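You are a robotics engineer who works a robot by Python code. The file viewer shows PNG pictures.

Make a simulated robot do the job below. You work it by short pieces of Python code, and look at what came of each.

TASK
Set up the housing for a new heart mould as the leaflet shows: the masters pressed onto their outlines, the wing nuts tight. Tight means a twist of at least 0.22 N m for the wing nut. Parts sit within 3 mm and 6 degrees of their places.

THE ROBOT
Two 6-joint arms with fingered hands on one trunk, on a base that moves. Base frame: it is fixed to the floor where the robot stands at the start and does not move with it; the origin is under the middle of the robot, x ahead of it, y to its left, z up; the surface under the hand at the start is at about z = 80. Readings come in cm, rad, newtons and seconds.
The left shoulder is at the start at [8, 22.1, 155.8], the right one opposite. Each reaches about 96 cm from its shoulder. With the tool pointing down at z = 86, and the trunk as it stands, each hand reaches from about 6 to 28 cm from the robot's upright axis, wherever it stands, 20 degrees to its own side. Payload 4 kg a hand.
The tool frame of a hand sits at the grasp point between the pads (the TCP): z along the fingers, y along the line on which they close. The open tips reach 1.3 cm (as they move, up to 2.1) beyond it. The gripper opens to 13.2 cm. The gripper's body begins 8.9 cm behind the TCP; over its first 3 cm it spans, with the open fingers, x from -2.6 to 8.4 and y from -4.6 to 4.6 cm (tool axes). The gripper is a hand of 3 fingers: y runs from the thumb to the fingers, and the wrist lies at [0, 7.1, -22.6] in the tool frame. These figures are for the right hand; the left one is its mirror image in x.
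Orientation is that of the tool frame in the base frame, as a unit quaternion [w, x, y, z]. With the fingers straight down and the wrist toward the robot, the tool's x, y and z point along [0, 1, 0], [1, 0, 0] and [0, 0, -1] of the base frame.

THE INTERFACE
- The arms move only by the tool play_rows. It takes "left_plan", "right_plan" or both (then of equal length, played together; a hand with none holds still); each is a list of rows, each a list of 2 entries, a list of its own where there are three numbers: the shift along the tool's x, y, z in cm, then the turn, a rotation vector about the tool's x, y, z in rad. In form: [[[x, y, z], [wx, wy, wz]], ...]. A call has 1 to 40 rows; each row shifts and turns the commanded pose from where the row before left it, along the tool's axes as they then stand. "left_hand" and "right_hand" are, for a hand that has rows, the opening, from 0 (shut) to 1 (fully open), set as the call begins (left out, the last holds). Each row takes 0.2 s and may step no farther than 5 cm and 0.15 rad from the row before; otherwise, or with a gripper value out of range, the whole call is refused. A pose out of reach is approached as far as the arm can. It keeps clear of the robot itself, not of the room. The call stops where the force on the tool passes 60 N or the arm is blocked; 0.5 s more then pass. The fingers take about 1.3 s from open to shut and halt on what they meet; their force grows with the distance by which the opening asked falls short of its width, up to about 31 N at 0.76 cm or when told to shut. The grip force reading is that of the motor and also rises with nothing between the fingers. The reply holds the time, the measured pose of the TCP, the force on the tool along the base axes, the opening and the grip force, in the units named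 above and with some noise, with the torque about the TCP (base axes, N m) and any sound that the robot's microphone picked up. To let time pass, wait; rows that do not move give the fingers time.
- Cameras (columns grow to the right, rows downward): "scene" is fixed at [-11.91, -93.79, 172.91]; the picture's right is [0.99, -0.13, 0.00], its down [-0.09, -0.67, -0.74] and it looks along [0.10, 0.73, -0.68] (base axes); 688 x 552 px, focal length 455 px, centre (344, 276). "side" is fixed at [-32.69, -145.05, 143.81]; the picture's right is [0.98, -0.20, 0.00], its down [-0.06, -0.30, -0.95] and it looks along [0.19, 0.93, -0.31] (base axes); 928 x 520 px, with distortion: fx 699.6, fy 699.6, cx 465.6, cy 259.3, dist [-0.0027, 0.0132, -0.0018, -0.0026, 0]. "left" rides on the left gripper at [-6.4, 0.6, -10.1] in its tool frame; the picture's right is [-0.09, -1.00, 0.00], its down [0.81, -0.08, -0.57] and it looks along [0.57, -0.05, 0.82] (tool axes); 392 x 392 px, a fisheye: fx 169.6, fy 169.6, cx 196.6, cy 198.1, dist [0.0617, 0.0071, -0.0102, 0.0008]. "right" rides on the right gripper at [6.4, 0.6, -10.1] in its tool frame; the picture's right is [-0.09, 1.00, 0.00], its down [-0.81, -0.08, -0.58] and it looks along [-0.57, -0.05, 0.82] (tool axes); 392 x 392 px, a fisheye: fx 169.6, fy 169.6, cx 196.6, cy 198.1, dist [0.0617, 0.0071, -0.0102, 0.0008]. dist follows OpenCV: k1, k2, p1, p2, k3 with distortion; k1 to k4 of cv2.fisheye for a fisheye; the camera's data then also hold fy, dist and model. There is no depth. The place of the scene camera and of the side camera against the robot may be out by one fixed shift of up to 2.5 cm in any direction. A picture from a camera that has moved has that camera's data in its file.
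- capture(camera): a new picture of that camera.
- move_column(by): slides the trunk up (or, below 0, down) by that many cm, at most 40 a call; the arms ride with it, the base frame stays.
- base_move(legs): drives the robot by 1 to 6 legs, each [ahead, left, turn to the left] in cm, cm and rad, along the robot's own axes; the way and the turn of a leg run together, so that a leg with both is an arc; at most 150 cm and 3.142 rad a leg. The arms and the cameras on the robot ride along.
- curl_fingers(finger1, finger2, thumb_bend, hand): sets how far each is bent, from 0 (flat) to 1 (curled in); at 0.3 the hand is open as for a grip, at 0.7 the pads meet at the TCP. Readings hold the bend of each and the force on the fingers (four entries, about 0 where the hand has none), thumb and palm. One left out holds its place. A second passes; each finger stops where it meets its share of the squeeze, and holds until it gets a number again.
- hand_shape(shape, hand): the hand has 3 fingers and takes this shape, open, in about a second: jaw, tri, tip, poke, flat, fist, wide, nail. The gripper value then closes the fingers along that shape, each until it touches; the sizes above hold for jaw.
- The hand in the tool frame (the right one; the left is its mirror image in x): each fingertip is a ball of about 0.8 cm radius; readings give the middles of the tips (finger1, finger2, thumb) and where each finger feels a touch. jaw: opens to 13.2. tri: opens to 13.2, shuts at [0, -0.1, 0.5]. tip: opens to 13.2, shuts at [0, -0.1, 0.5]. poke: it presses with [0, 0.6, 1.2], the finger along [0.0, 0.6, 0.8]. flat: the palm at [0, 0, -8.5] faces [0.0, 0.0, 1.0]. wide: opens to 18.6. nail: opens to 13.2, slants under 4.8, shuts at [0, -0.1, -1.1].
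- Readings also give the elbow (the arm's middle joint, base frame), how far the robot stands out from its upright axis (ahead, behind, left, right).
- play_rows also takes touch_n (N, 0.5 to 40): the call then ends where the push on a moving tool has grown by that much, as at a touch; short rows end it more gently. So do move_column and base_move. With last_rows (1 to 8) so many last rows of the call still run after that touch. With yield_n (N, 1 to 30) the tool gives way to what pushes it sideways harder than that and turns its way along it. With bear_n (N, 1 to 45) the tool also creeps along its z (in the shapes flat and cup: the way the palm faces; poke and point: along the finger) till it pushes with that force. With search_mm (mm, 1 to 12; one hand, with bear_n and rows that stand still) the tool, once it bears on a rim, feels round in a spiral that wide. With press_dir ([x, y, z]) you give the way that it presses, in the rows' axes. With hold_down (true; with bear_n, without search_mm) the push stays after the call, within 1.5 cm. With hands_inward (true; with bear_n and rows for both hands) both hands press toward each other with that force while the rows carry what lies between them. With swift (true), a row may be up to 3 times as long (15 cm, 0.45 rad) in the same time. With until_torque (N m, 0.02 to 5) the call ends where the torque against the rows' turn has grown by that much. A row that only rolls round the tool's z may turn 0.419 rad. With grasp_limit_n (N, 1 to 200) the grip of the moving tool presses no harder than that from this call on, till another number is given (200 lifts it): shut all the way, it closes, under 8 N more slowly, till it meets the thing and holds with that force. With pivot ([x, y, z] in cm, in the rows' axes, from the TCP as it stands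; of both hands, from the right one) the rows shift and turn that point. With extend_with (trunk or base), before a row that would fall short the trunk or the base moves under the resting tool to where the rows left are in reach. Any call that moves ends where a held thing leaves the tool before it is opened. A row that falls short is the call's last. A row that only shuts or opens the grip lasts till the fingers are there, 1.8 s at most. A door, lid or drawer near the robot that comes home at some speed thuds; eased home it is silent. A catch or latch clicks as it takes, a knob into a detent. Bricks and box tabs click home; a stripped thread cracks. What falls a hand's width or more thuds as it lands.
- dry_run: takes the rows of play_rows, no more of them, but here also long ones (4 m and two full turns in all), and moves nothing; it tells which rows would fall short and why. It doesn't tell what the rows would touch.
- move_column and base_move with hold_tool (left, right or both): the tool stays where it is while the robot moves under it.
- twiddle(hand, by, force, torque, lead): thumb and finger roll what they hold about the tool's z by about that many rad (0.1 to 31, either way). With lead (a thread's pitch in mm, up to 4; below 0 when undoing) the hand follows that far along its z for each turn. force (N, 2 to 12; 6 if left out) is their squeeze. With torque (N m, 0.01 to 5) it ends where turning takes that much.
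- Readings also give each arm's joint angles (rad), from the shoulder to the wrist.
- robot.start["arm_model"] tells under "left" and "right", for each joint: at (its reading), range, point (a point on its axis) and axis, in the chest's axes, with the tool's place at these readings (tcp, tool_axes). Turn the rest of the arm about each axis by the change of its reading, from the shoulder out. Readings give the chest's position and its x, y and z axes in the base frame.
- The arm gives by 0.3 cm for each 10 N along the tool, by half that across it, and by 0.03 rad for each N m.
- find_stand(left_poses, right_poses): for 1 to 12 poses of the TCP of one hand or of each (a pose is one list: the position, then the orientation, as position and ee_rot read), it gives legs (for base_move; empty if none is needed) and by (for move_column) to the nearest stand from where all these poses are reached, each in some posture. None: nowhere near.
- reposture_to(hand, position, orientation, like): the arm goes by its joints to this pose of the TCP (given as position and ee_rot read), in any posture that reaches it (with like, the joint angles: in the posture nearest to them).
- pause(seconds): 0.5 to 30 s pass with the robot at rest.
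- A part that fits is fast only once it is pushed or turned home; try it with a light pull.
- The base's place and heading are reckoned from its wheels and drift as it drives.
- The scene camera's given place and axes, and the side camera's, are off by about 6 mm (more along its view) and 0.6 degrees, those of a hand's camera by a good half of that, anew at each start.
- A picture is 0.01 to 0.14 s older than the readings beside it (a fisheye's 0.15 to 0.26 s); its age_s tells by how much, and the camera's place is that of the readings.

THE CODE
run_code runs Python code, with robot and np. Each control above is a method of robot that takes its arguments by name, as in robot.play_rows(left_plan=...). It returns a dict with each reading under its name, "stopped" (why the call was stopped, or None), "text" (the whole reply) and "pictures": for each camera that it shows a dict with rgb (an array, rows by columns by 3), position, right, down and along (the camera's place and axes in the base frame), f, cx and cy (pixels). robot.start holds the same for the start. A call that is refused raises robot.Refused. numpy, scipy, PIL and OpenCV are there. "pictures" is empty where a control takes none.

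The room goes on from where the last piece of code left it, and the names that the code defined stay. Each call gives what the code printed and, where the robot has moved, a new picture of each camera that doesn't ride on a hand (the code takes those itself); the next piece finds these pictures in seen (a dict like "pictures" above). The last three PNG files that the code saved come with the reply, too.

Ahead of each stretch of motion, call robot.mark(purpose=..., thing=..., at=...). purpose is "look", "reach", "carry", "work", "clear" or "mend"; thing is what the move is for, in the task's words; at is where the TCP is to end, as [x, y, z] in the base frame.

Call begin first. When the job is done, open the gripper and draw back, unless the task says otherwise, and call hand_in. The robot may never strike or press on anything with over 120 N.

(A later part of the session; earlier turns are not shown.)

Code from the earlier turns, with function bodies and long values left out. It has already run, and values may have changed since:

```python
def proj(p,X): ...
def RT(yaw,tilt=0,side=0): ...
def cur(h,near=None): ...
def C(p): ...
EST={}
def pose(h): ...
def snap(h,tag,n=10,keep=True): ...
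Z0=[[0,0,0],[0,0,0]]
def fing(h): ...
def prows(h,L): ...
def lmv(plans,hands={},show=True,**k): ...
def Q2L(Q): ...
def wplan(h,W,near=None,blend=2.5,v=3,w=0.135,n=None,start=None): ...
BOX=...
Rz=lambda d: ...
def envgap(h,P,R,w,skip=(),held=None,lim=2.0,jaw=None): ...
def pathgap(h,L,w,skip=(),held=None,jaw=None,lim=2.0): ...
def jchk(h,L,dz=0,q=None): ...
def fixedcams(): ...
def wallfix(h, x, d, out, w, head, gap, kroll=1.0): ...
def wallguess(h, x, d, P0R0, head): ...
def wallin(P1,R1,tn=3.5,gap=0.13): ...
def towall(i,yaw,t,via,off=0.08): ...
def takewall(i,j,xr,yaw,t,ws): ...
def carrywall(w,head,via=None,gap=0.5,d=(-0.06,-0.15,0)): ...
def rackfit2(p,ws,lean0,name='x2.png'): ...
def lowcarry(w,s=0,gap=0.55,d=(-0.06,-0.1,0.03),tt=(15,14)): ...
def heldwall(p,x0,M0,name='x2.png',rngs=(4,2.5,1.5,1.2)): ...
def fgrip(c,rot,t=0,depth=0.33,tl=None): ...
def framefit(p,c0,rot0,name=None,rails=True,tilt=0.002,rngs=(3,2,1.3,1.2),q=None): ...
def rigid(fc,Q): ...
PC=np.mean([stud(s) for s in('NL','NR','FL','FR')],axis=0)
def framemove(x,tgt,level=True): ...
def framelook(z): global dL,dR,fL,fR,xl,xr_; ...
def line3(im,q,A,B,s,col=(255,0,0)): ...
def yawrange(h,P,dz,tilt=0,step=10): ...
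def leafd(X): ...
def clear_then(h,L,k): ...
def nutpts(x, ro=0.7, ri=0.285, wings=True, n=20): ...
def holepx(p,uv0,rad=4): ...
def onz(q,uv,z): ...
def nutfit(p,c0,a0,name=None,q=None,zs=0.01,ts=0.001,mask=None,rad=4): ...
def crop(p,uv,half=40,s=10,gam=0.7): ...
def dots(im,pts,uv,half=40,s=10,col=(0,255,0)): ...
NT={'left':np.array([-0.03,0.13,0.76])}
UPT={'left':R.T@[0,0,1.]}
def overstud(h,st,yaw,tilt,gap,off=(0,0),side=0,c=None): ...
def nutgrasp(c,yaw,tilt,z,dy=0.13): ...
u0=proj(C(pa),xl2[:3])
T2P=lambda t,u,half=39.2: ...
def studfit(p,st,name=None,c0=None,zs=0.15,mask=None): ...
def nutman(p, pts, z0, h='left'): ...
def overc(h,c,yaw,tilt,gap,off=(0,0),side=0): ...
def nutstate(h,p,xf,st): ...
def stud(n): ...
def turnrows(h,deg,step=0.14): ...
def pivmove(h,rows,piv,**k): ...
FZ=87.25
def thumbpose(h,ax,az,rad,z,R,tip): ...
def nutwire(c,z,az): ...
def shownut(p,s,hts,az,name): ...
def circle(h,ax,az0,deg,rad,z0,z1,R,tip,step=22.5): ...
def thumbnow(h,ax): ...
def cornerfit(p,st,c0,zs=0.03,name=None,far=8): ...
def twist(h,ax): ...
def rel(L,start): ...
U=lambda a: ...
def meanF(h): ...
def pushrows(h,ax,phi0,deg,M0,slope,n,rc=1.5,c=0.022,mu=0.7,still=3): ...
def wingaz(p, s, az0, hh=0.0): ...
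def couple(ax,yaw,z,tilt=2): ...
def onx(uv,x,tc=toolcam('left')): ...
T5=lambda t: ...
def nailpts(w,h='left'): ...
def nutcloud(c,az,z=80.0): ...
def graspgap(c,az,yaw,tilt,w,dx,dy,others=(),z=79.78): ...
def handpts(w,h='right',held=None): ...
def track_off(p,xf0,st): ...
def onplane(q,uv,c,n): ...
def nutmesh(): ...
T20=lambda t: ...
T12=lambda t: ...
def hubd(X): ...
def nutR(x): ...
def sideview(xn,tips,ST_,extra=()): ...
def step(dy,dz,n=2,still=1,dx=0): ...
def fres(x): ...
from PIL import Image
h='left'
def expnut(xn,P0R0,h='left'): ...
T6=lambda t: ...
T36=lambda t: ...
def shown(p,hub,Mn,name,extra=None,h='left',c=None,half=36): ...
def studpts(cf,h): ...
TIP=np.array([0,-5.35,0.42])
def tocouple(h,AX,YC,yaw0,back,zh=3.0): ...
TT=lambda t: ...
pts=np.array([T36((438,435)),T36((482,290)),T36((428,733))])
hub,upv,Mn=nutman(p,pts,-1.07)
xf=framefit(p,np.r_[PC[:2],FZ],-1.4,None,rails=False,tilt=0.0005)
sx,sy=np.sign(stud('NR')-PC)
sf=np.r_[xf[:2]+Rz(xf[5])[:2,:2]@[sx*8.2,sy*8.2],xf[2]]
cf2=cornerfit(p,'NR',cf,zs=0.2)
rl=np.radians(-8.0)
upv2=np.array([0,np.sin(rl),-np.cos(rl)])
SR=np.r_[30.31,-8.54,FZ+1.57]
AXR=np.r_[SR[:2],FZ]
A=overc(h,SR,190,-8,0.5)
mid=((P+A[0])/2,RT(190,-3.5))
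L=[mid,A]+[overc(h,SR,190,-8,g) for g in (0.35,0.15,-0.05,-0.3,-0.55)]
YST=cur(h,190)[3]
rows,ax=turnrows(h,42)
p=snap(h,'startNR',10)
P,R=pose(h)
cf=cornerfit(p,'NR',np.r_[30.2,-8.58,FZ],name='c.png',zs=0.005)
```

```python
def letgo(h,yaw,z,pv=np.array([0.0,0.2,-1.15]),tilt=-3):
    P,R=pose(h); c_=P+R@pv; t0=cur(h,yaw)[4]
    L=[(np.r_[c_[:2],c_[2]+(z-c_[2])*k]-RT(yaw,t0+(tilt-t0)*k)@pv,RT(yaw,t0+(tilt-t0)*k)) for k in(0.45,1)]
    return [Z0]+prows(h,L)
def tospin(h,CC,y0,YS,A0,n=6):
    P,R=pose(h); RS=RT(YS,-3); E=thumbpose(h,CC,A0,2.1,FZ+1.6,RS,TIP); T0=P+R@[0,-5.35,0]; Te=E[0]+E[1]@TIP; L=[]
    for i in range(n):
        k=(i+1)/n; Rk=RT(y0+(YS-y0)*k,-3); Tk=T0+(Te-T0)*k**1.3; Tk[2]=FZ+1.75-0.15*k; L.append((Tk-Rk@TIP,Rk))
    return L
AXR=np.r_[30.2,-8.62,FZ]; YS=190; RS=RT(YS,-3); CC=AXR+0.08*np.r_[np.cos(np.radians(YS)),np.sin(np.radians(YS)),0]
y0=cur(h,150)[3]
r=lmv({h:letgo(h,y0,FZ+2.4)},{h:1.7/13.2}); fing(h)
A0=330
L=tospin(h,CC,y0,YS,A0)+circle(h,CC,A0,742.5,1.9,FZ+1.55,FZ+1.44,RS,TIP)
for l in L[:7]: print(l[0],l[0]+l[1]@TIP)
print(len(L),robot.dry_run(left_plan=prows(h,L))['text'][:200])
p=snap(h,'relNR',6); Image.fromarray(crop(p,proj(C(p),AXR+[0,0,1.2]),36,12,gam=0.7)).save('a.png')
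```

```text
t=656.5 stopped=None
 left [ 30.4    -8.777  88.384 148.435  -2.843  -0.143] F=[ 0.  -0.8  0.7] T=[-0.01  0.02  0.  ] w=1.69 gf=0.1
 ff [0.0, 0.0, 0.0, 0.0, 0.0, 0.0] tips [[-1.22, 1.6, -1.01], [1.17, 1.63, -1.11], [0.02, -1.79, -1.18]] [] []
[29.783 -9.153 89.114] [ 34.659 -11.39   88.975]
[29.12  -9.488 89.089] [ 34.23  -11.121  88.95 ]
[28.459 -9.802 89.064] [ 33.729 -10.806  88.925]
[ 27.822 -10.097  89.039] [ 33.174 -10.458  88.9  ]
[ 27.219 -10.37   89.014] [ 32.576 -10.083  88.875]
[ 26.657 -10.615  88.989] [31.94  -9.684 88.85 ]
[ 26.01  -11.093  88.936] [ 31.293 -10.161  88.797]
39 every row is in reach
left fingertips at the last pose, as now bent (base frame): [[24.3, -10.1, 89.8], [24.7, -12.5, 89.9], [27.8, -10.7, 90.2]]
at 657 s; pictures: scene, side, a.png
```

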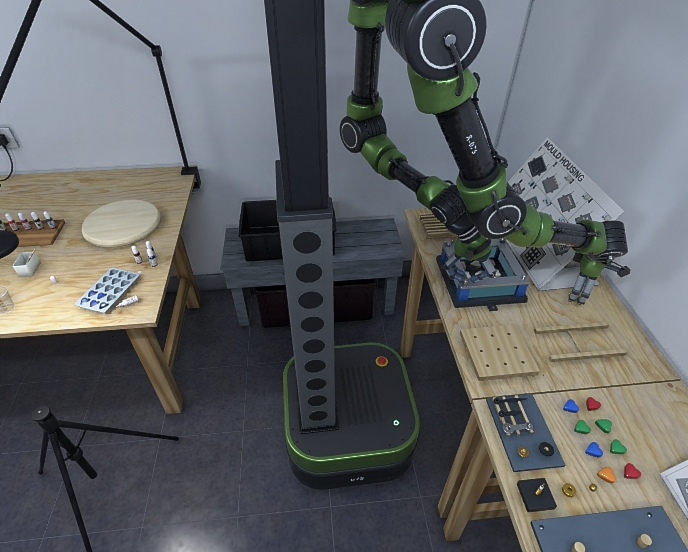

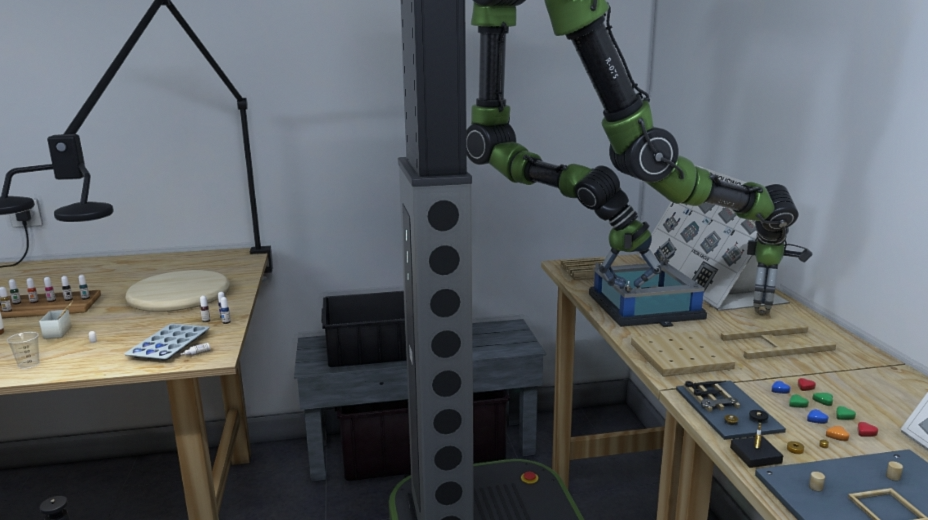

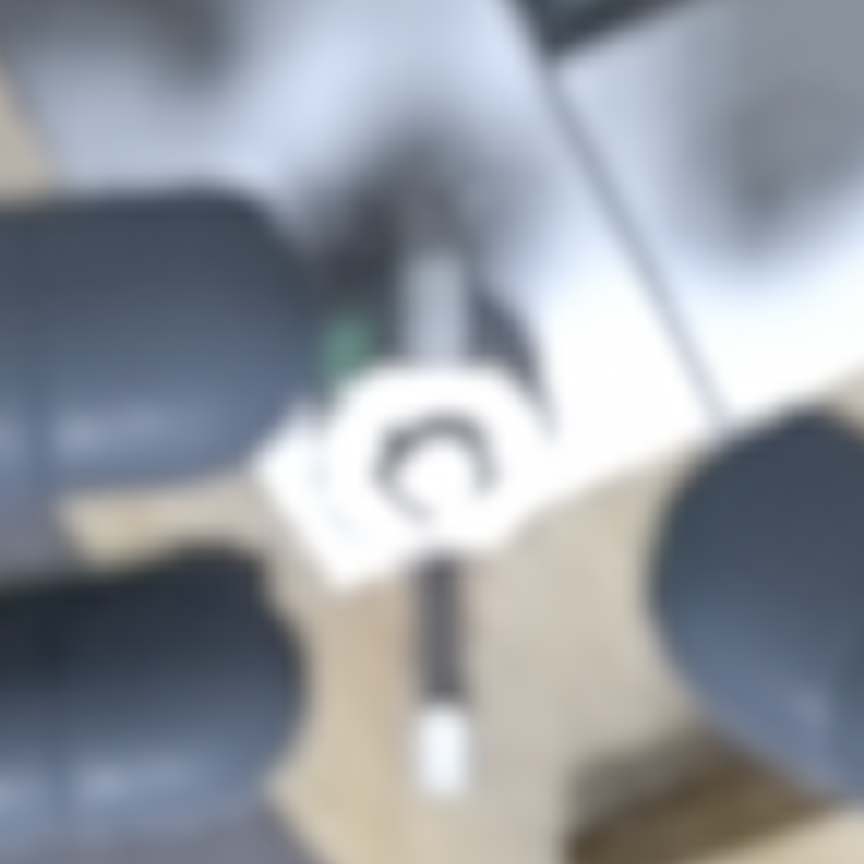

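```python
robot.mark(purpose='work',thing='wing nut',at=L[-1][0].round(2).tolist())
r=lmv({h:prows(h,L)+[Z0]},{h:9/13.2},touch_n=6); fing(h); print(thumbnow(h,AXR))
p=snap(h,'spinNR1',8); P,R=pose(h); A1=A0-742.5
print('expected wing az',(A1-30)%360)
shownut(p,AXR,[0.25],(A1-30)%360,'a.png')
```

```text
t=668.7 stopped=None
 left [  26.153  -11.043   88.832 -170.074   -3.02     0.107] F=[ 1.4  1.8 -0.4] T=[-0.01  0.01  0.07] w=9.00 gf=0.0
 ff [0.1, 0.0, 0.0, 0.1, 2.0, 0.1] tips [[-1.25, 5.25, 0.49], [1.26, 5.17, 0.51], [0.0, -5.47, 0.44]] ['left_touch: [-, -, [-0.08, -4.68, 0.2]]'] []
(np.float64(-47.4548170851429), np.float64(2.006691076661058), np.float64(88.68112464134964))
expected wing az 277.5
at 669 s; pictures: scene, side, a.png
```

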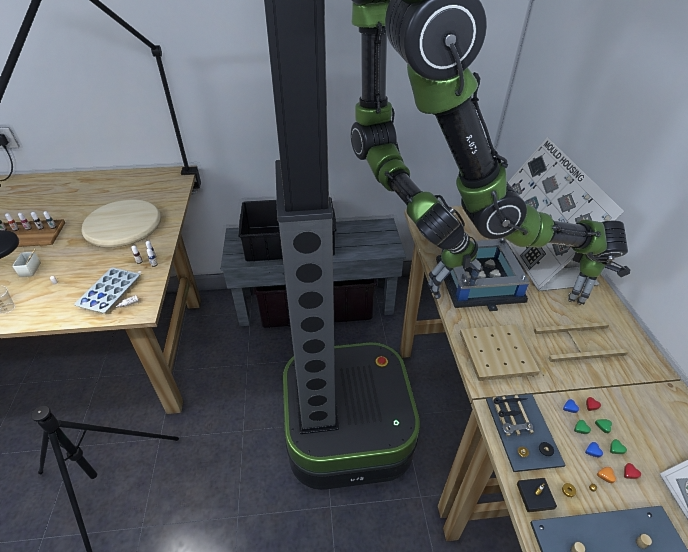

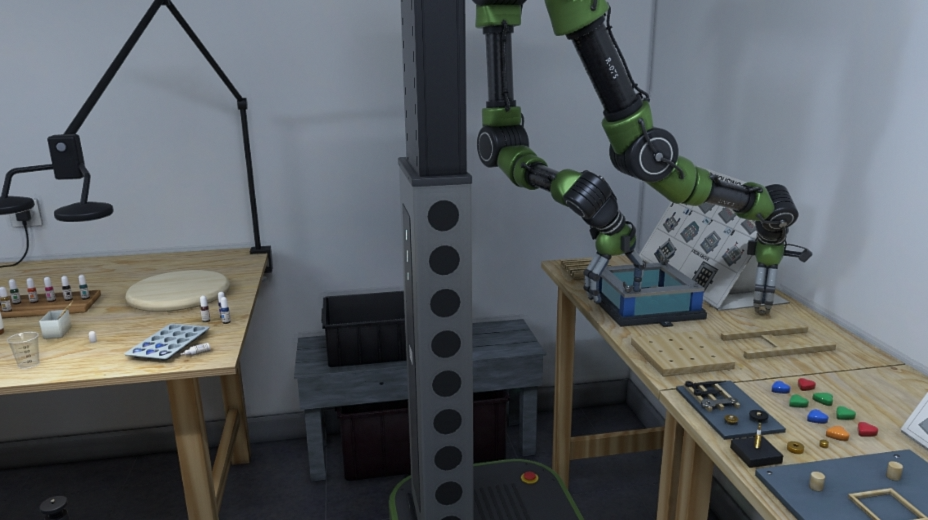

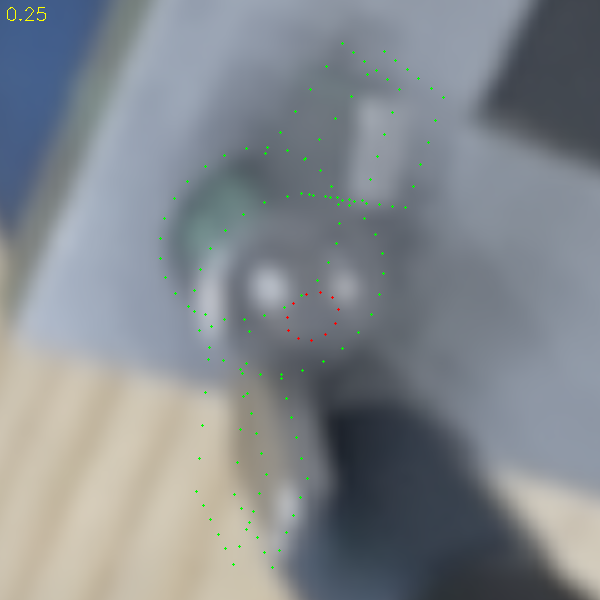

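```python
L=circle(h,CC,A1,765,1.9,FZ+1.44,FZ+1.33,RS,TIP)+circle(h,CC,A1-765,31,1.85,FZ+1.33,FZ+1.3,RS,TIP,step=11)
P,R=pose(h); EST[h]=(thumbpose(h,CC,A1,1.9/np.cos(np.radians(11.25))**0.67,FZ+1.44,RS,TIP)[0],RS); print('commanded - measured',EST[h][0]-P,len(L))
robot.mark(purpose='work',thing='wing nut',at=L[-1][0].round(2).tolist())
r=lmv({h:prows(h,L)+[Z0]},touch_n=12); fing(h); print(thumbnow(h,AXR)); twist(h,AXR)
p=snap(h,'spinNR2',8); q=C(p); uc=proj(q,AXR+[0,0,1.0]); Image.fromarray(crop(p,uc,36,12,gam=0.7)).save('a.png')
shownut(p,AXR,[0.0],217,'b.png')
```

```text
commanded - measured [-0.143 -0.049 -0.003] 37
t=680.5 stopped=None
 left [  24.126  -11.152   88.852 -170.697   -3.122    0.364] F=[11.2 -1.7 -1.2] T=[ 0.01 -0.01 -0.26] w=9.00 gf=0.0
 ff [0.0, 0.1, 0.0, 0.0, 9.2, 0.0] tips [[-1.25, 5.25, 0.49], [1.26, 5.17, 0.51], [0.04, -5.66, 0.37]] ['left_touch: [-, -, [-0.5, -5.21, 0.13]]'] []
(np.float64(-105.82030052737913), np.float64(1.722515084645017), np.float64(88.79122910629339))
twist by wrist 0.127 | touch 2 r=1.57 az=230 z=89.00 twist by F 0.151 |F|=11.4 []
at 681 s; pictures: scene, side, a.png, b.png
```

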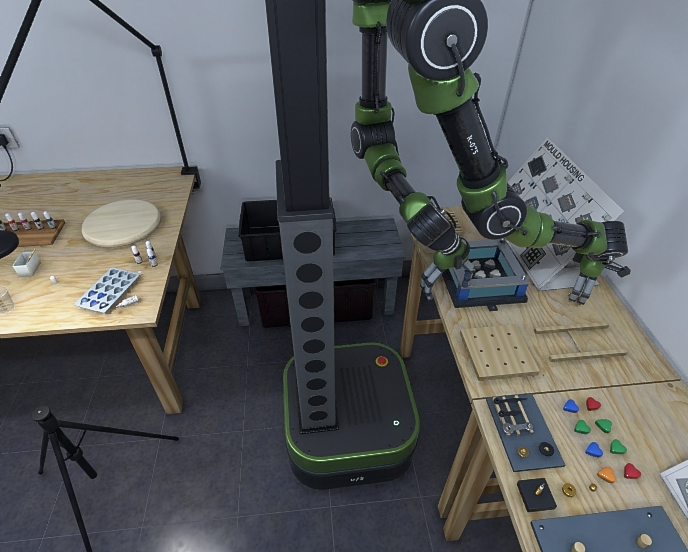

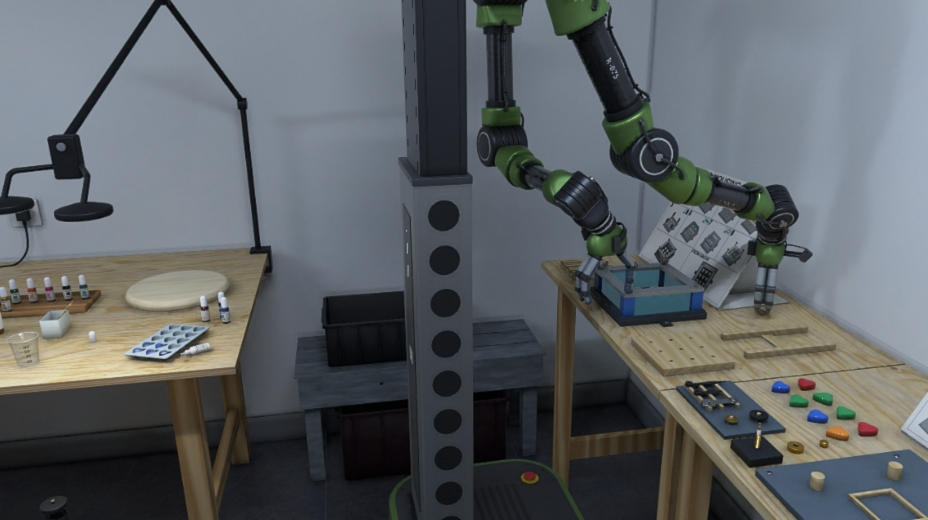

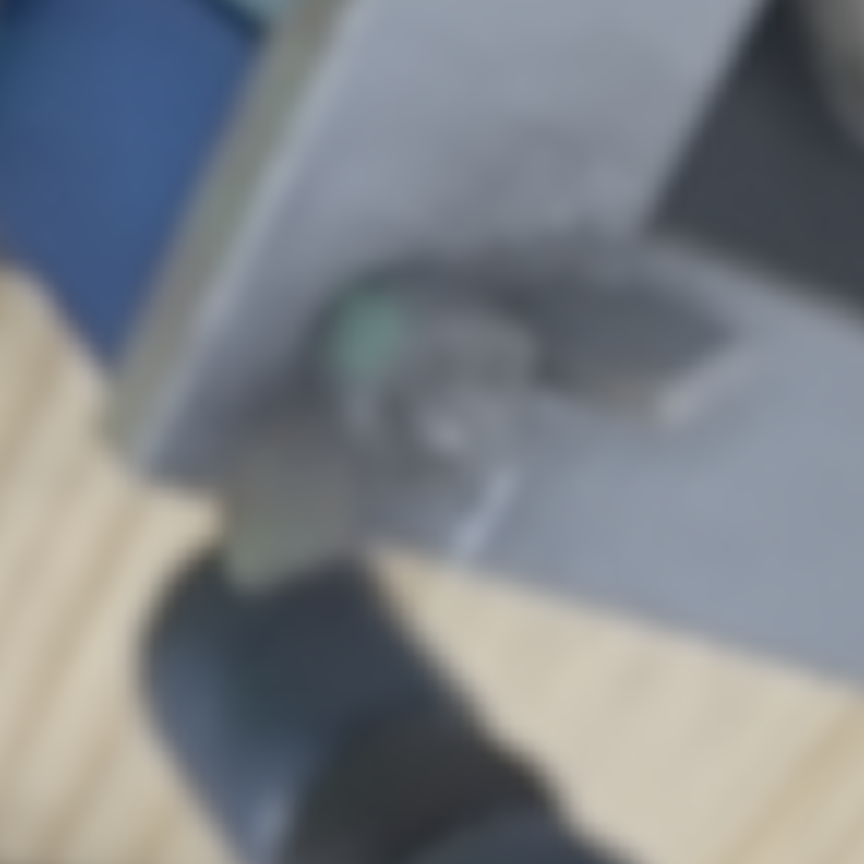

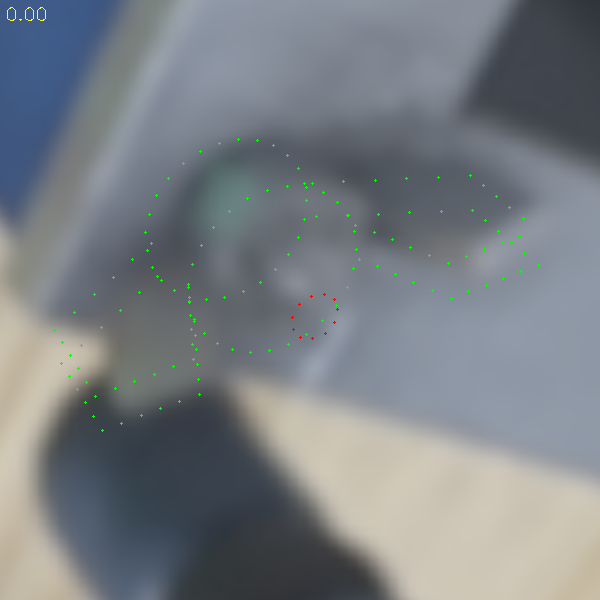

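```python
TT=lambda t:uc+np.array(t,float)/12-36
w1=onz(q,TT((714,385)),FZ+1.72); wa=onz(q,TT((668,420)),FZ+1.72); wb=onz(q,TT((760,352)),FZ+1.72); hb=onz(q,TT((440,400)),FZ+0.88)
cf=cornerfit(p,'NR',AXR,zs=0.003)
print(w1,hb,cf)
for c in (hb,AXR,cf): print(np.degrees(np.arctan2(*(w1-c)[1::-1])),np.linalg.norm((w1-c)[:2]))
print(np.degrees(np.arctan2(*(wb-wa)[1::-1])))
shownut(p,np.r_[hb[:2],FZ],[0.0],np.degrees(np.arctan2(*(w1-hb)[1::-1])),'a.png')
for y in (240,244,248,252): print(y,end=' '); jchk(h,[couple(AXR,a,FZ+1.4) for a in np.linspace(195,y,10)])
```

```text
fit [30.317 -8.49  87.25 ] n [64] med px 0.18 in 0.89
[31.44  -7.534 88.97 ] [30.231 -8.441 88.13 ] [30.317 -8.49  87.25 ]
36.8583001092879 1.5113920728987553
41.20852802712521 1.6483255398297225
40.4110504914461 1.4750303153738296
56.172426618161865
240 left n 10 bad [] margins [0.749 1.093 1.009 2.201 0.169 1.319] end [-1.099  0.073  1.408 -0.562 -1.838 -1.049] dq 0.24
244 left n 10 bad [] margins [0.749 1.093 1.009 2.201 0.137 1.319] end [-1.093  0.084  1.395 -0.54  -1.87  -0.991] dq 0.24
248 left n 10 bad [] margins [0.749 1.093 1.009 2.201 0.107 1.319] end [-1.087  0.095  1.382 -0.516 -1.9   -0.932] dq 0.24
252 left n 10 bad [] margins [0.75  1.093 1.009 2.201 0.079 1.319] end [-1.081  0.105  1.37  -0.49  -1.929 -0.872] dq 0.24
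at 681 s; pictures: a.png
```

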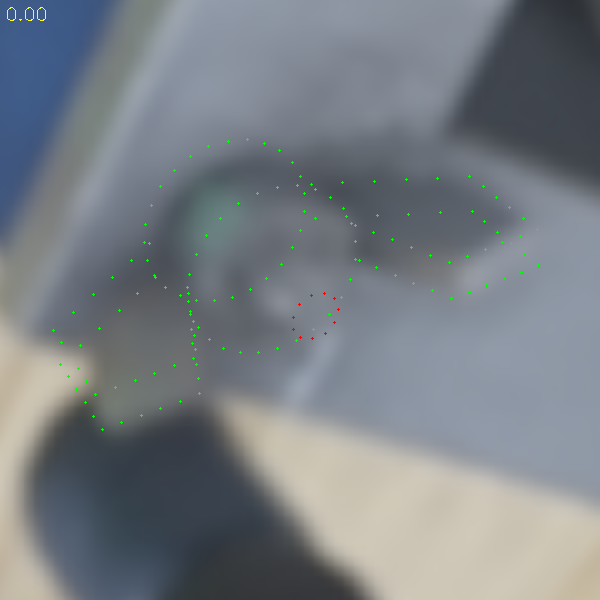

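```python
AXR=np.r_[30.27,-8.53,FZ]; YC=238
L1,L2=tocouple(h,AXR,YC,189.5,318)
print(robot.dry_run(left_plan=prows(h,L1+L2+[couple(AXR,YC,FZ+1.4)]+[couple(AXR,y,FZ+1.4) for y in np.arange(YC-7,150,-7)]))['text'][:100])
robot.mark(purpose='reach',thing='wing nut',at=couple(AXR,YC,FZ+1.4)[0].round(2).tolist())
r=lmv({h:L1})
r=lmv({h:prows(h,L2)+[Z0]},{h:1.5/13.2}); fing(h)
p=snap(h,'cplNR0',10); q=C(p); uc=proj(q,AXR+[0,0,1.0]); Image.fromarray(crop(p,uc,36,12,gam=0.7)).save('a.png')
cf=cornerfit(p,'NR',AXR,zs=0.003,name='c.png')
shownut(p,cf,[0.0],42,'b.png')
```

```text
left hand would fall short: row 7, 8, 9 (row 7: the arm would meet the other arm; short by 0.8 cm an
t=681.8 stopped=None
 left [  24.843  -11.781   90.821 -166.845   -1.85    -0.145] F=[-0.2 -0.3 -0.5] T=[ 0.    0.01 -0.03] w=8.96 gf=0.0
t=683.2 stopped=None
 left [  27.814   -9.852   90.595 -148.239   -0.022   -0.264] F=[-1.   0.1 -0.8] T=[ 0.   -0.01  0.  ] w=2.16 gf=0.7
 ff [0.1, 0.1, 0.0, 0.0, 0.1, 0.1] tips [[-1.18, 1.81, -1.1], [1.2, 1.82, -1.15], [-0.02, -1.92, -1.28]] [] []
fit [30.25  -8.458 87.25 ] n [49] med px 0.21 in 0.94
at 683 s; pictures: scene, side, a.png, c.png, b.png
```

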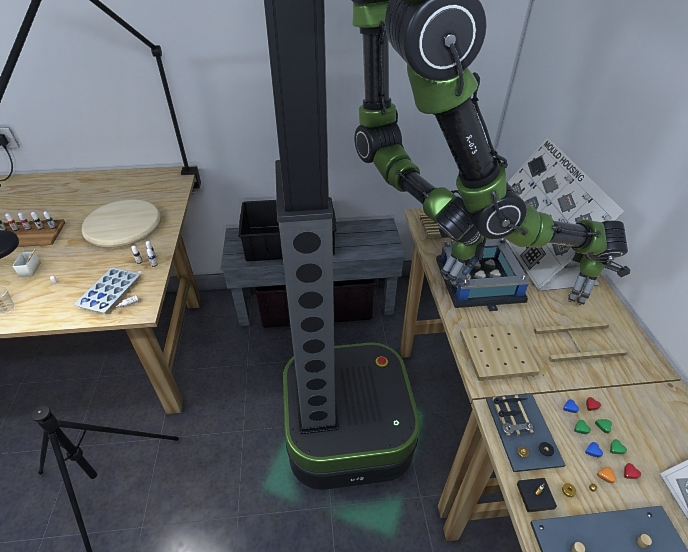

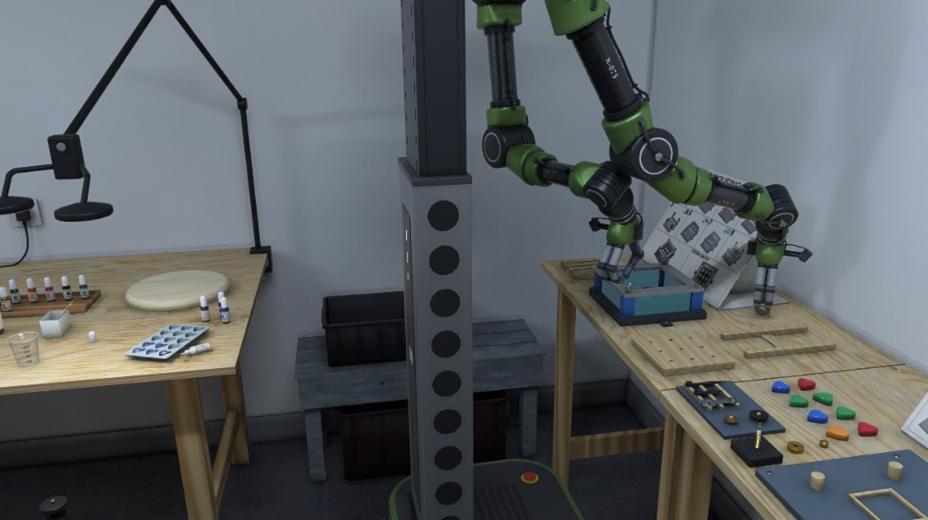

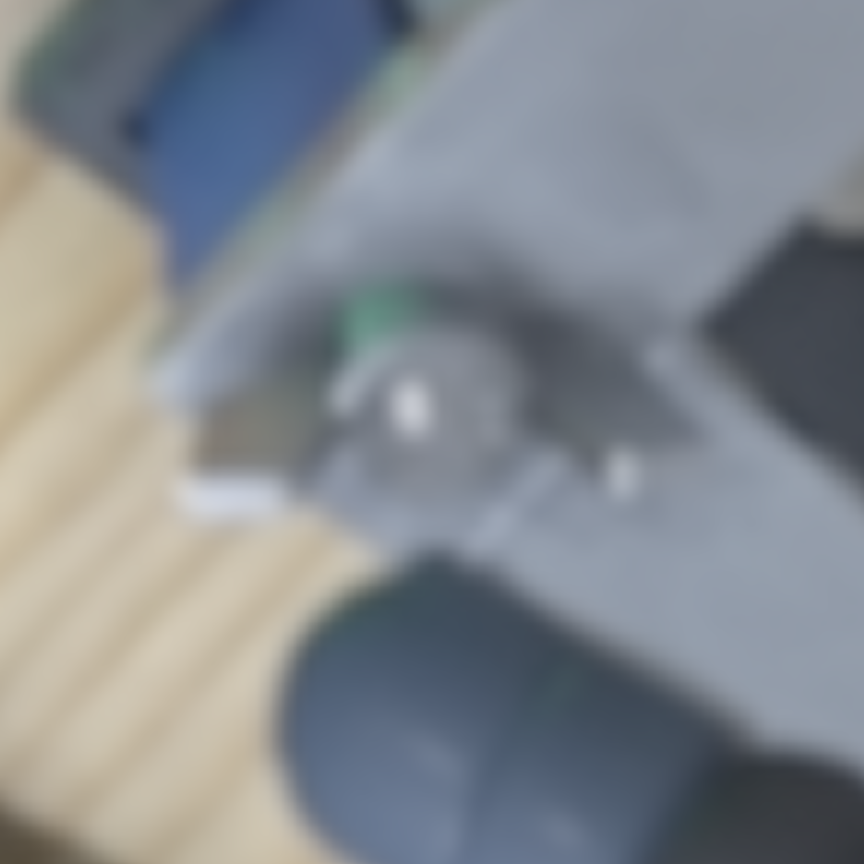

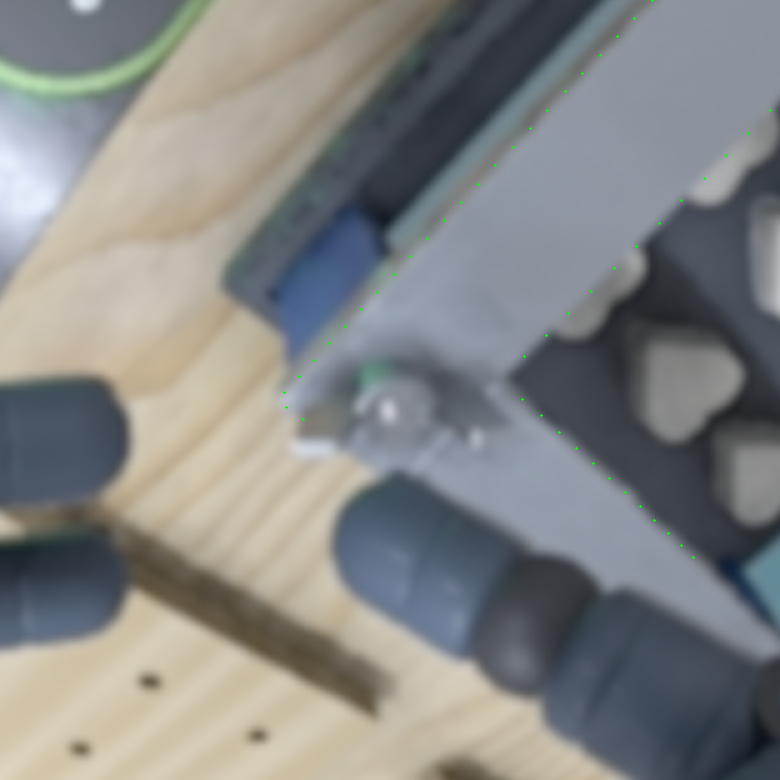

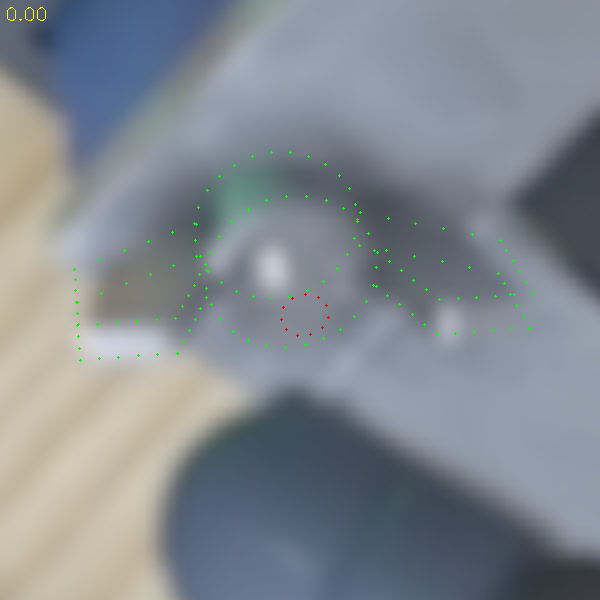

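```python
print(r['text'][-900:])
print(list(BOX.keys()))
PR,RR=pose('right'); print(cur('right'))
def both(Ll,Lr):
    n=max(len(Ll),len(Lr)); a=prows('left',Ll); b=prows('right',Lr); return a+[Z0]*(n-len(a)),b+[Z0]*(n-len(b))
AXR=np.r_[30.26,-8.48,FZ]
Ll=[pose('left'),couple(AXR,YC,FZ+3.2),couple(AXR,YC,FZ+1.4)]+[couple(AXR,y,FZ+1.4) for y in (225,210,190,170,152)]
for d in ([-2,-3,4],[-3,-4,6],[-3,-6,5],[-2,-8,4],[-4,-10,5],[0,-6,3]):
    a,b=both(Ll,[(PR+d,RR)]); print(d,robot.dry_run(left_plan=a,right_plan=b)['text'][:160].replace('\n',' | '))
```

```text
ached as far as the arm can: row 4 (row 4: the arm would meet the other arm; short by 0.4 cm and 0.052 rad)
right_position: [60.76, -14.06, 84.58]
right_ee_rot: [0.024, 0.952, -0.306, -0.005]
right_contact_force: [0.9, -0.5, -0.3]
right_wrist_torque: [-0.02, -0.02, 0.02]
right_width: 2.26
right_finger_force: 0.0
right_shape: jaw
right_bend: [0.63, 0.63, 0.63]
right_finger forces: [0.0, 0.1, 0.0, 0.0, 0.1, 0.0]
right_fingertips: [[1.27, 2.02, 0.46], [-1.15, 1.99, 0.58], [-0.02, -2.03, 0.4]]
right_joint angles: [-0.068, 0.379, 0.0, 0.904, 0.614, -0.929, 1.974]
right_elbow: [25.35, -20.62, 120.79]
left joints allow a turn about the tool's z of: [1.396, 0.0]
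trunk travel left (down, up): [-79.6, 4.4]
robot x, y, heading: [-0.24, -0.15, -0.0]
stands out: [68.5, 29.0, 31.2, 29.8]
chest position: [0.31, -0.09, 154.41]
chest axes: [[1.0, 0.0, -0.0019], [0.0, 1.0, 0.0006], [0.0019, -0.0006, 1.0]]
['plate', 'tray', 'tab', 'rails', 'pNL', 'pFL', 'pFR', 'pNR', 'wR', 'wL', 'wF', 'wN', 'rack', 'fL', 'fR', 'fF', 'fN', 'foot']
[  60.75   -14.082   84.609 -125.859    2.97     0.201]
[-2, -3, 4] left hand would fall short: row 2 (row 2: the arm would meet the other arm; short by 2.9 cm and 0.471 rad; another posture of the arm reaches the last pose; wit
[-3, -4, 6] left hand would fall short: row 2 (row 2: the arm would meet the other arm; short by 2.9 cm and 0.471 rad; another posture of the arm reaches the last pose; wit
[-3, -6, 5] left hand would fall short: row 2 (row 2: the arm would meet the other arm; short by 2.9 cm and 0.471 rad; another posture of the arm reaches the last pose; wit
[-2, -8, 4] left hand would fall short: row 2 (row 2: the arm would meet the other arm; short by 2.9 cm and 0.471 rad; another posture of the arm reaches the last pose; wit
[-4, -10, 5] left hand would fall short: row 2 (row 2: the arm would meet the other arm; short by 2.8 cm and 0.471 rad; another posture of the arm reaches the last pose; wit
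[0, -6, 3] every row is in reach | left fingertips at the last pose, as now bent (base frame): [[29.6, -6.0, 88.7], [28.4, -8.1, 88.7], [32.2, -8.8, 88.6]] | right fingertips
at 683 s; pictures: scene, side
```

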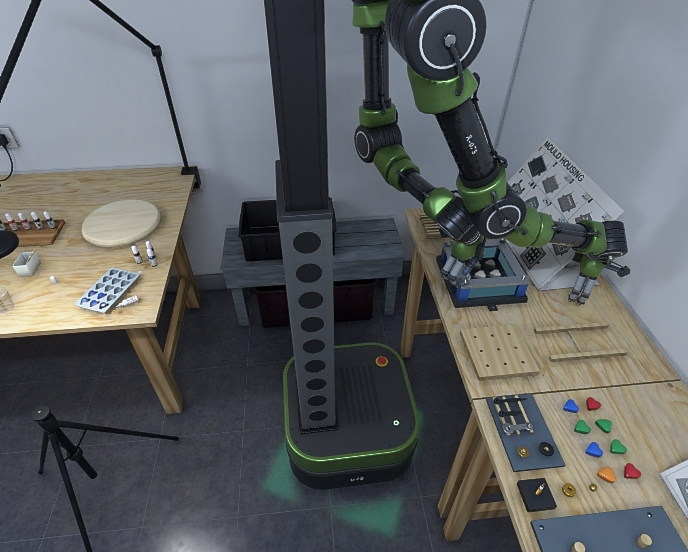

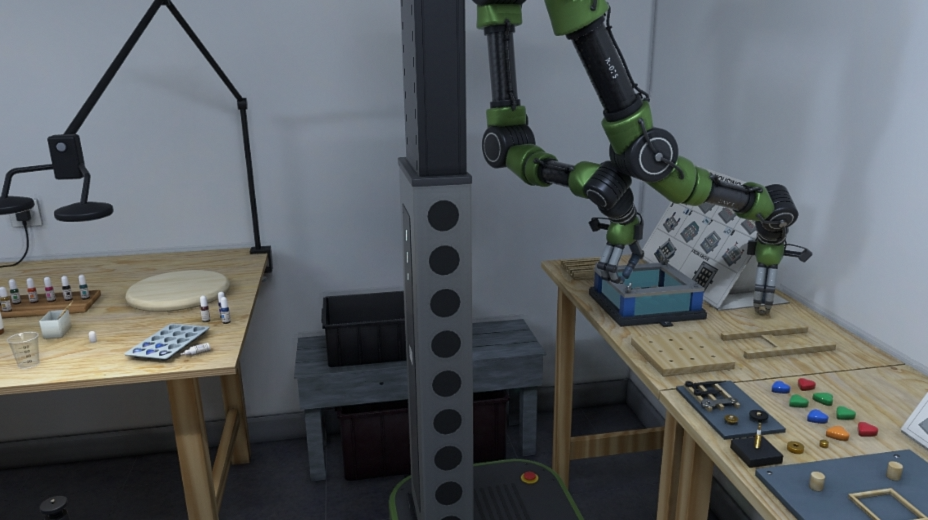

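```python
SHAPE={'right':'nail'}
dR=np.array([0,-8,2.0]); print(envgap('right',PR+dR,RR,13.2,lim=4))
Lr=[(PR+dR*k,RR) for k in (0.2,0.55,0.85,1.0)]
c=cur('left',210); H=couple(AXR,YC,FZ+3.0)
Ll=[pose('left')]*2+Q2L(wplan('left',[np.r_[H[0][:2],FZ+2.8,YC-5,2,0],np.r_[H[0],YC,2,0]],start=c,blend=1.0,v=1.5))
a,b=both(Ll+[couple(AXR,YC,FZ+1.4)]+[couple(AXR,y,FZ+1.4) for y in np.arange(YC-7,150,-7)],Lr)
print(len(Ll),robot.dry_run(left_plan=a,right_plan=b)['text'][:200]); print(pathgap('right',Lr,2.3,jaw=True,lim=3))
```

```text
{}
7 every row is in reach
left fingertips at the last pose, as now bent (base frame): [[29.5, -6.1, 88.6], [28.4, -8.3, 88.6], [32.2, -8.8, 88.6]]
right fingertips at the last pose, as now bent (base fram
{}
at 683 s; pictures: scene, side
```

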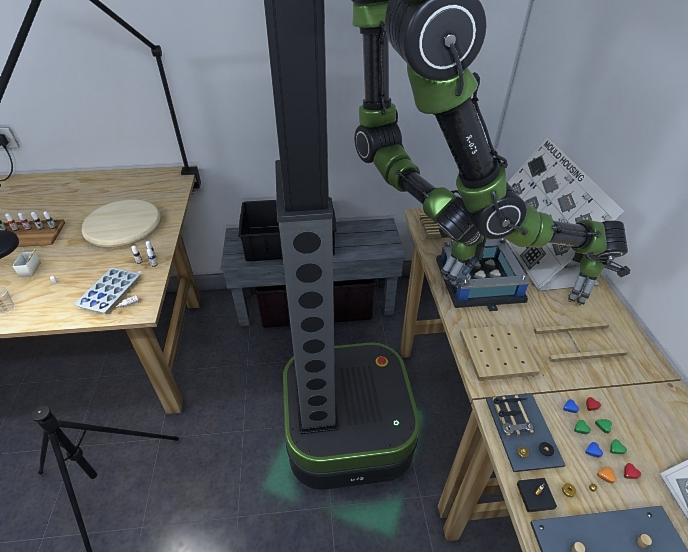

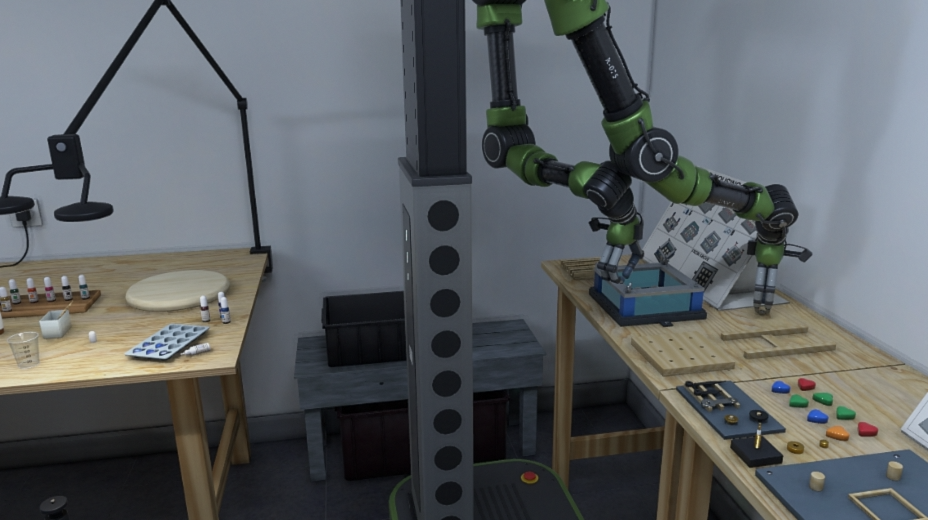

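```python
a,b=both(Ll,Lr)
robot.mark(purpose='reach',thing='wing nut',at=couple(AXR,YC,FZ+1.4)[0].round(2).tolist())
r=lmv({'left':a+[Z0],'right':b+[Z0]}); fing(h)
p=snap(h,'cplNR0',10); q=C(p); uc=proj(q,AXR+[0,0,1.0])
cf=cornerfit(p,'NR',AXR,zs=0.003,name='c.png')
shownut(p,cf,[0.0],42,'b.png')
```

```text
t=685.7 stopped=None
 left [  29.7     -8.177   89.082 -122.067    1.99    -0.105] F=[-0.3  0.8  0.5] T=[ 0.01  0.   -0.01] w=1.55 gf=0.1
 right [  60.803  -22.042   86.633 -125.746    2.891    0.252] F=[ 0.1 -0.3 -0.3] T=[-0.02 -0.02 -0.01] w=2.26 gf=0.0
 ff [0.1, 0.1, 0.1, 0.0, 0.0, 0.0] tips [[-1.22, 1.61, -1.14], [1.19, 1.58, -1.11], [0.0, -1.63, -1.11]] [] []
fit [30.264 -8.621 87.25 ] n [48] med px 0.16 in 0.94
at 686 s; pictures: scene, side, c.png, b.png
```

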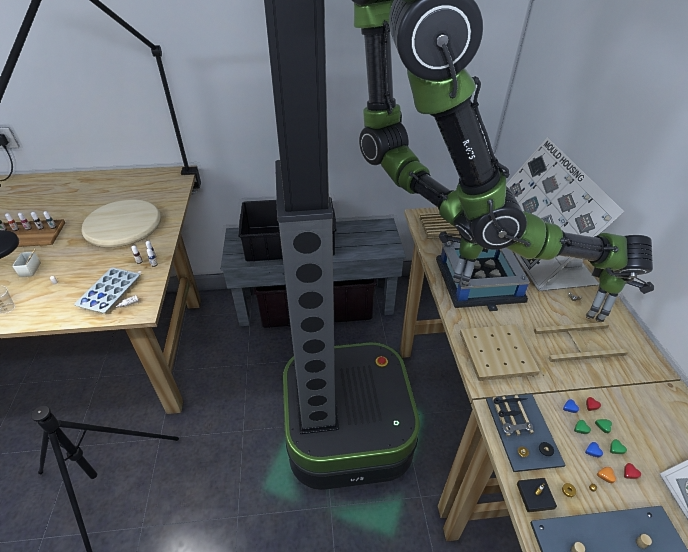

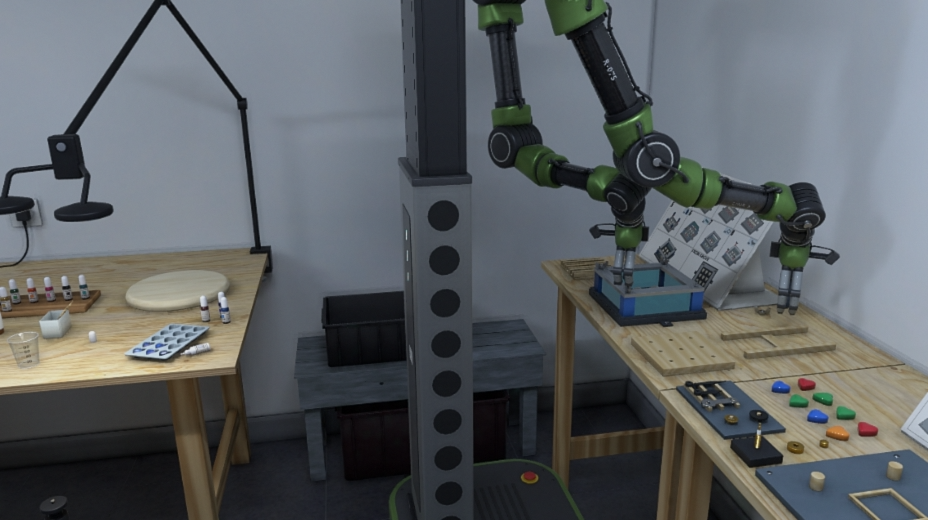

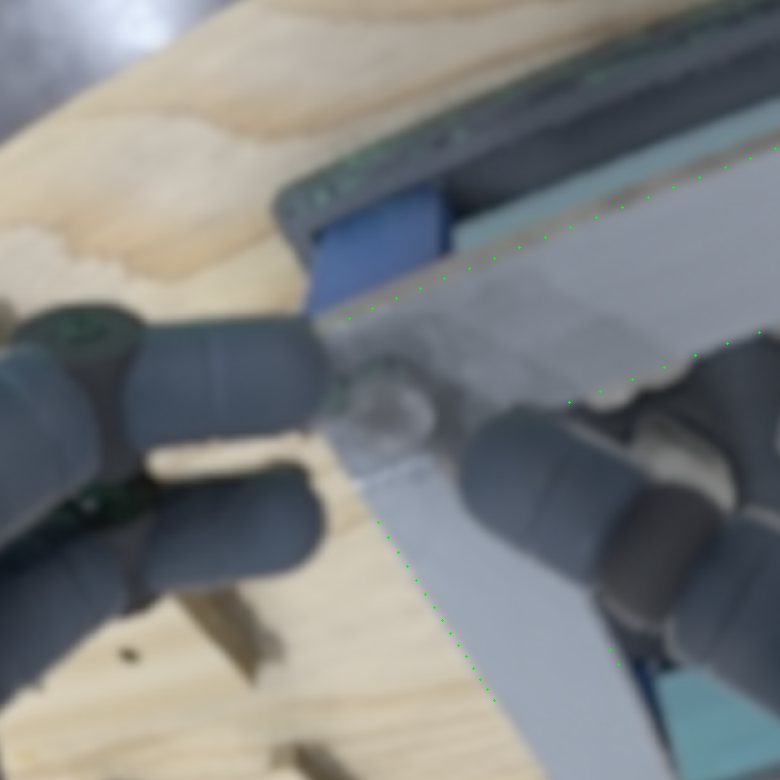

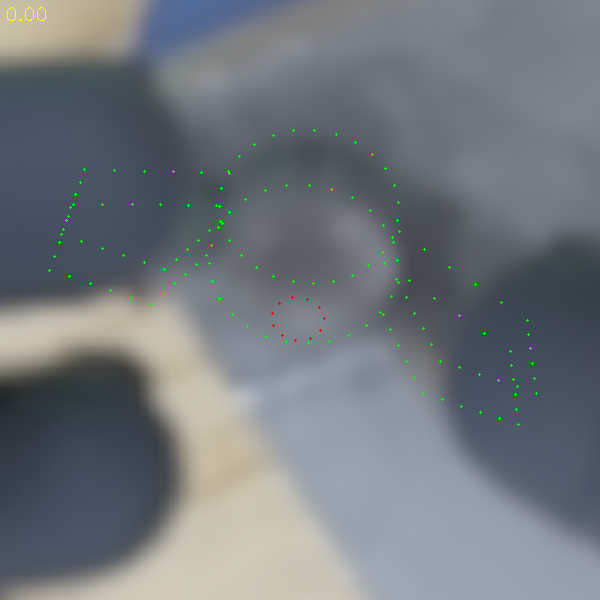

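```python
AX2=np.r_[cf[:2],FZ]
L=[couple(AX2,YC,FZ+z) for z in (2.6,2.2,1.8,1.4)]
r=lmv({h:L},touch_n=5); fing(h); twist(h,AX2)
if r['stopped'] is None:
    robot.mark(purpose='work',thing='wing nut',at=couple(AX2,YC-78,FZ+1.4)[0].round(2).tolist())
    rows,ax=turnrows(h,78,0.11)
    d=robot.dry_run(left_plan=prows(h,[couple(AX2,y,FZ+1.4) for y in np.arange(YC-6,YC-80,-6)]))['text']; print(d[:60])
    if d.startswith('every'):
        r=pivmove(h,rows+[Z0]*2,[0.58,-0.05,-1.13],until_torque=0.35); twist(h,AX2)
p=snap(h,'cplNR1',8); q=C(p); uc=proj(q,AXR+[0,0,1.0]); Image.fromarray(crop(p,uc,36,12,gam=0.7)).save('a.png')
```

```text
t=687.1 stopped=None
 left [  29.689   -8.397   87.48  -122.082    1.903   -0.135] F=[-1.3  1.4  1.4] T=[-0.01  0.01  0.02] w=1.55 gf=0.1
 ff [0.0, 0.1, 0.0, 0.0, 1.6, 0.0] tips [[-1.22, 1.61, -1.14], [1.19, 1.58, -1.11], [0.0, -1.63, -1.11]] ['left_touch: [-, -, [0.69, -1.51, -1.24]]'] []
twist by wrist 0.015 | touch 2 r=1.44 az=54 z=88.67 twist by F 0.027 |F|=2.4 []
every row is in reach
left fingertips at the last pose, as n
t=693.1 stopped=None
 left [ 30.21   -7.978  87.55  160.399   1.747   0.086] F=[0.3 3.7 0. ] T=[-0.06 -0.02  0.32] w=1.44 gf=0.0
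 ff [0.1, 9.1, 0.0, 0.0, 12.1, 0.1] tips [[-1.22, 1.61, -1.14], [1.19, 1.5, -1.04], [0.03, -1.69, -1.04]] ['left_touch: [-, [0.55, 1.48, -1.0], [0.59, -1.72, -1.17]]'] []
twist by wrist 0.316 | touch 1 r=1.72 az=159 z=88.60 twist by F -0.061 | touch 2 r=1.49 az=340 z=88.67 twist by F 0.053 |F|=3.7 ['left_mean force: [-0.05, 3.79, 0.41]', 'right_mean force: [0.3, -0.03, 0.02]']
at 693 s; pictures: scene, side, a.png
```

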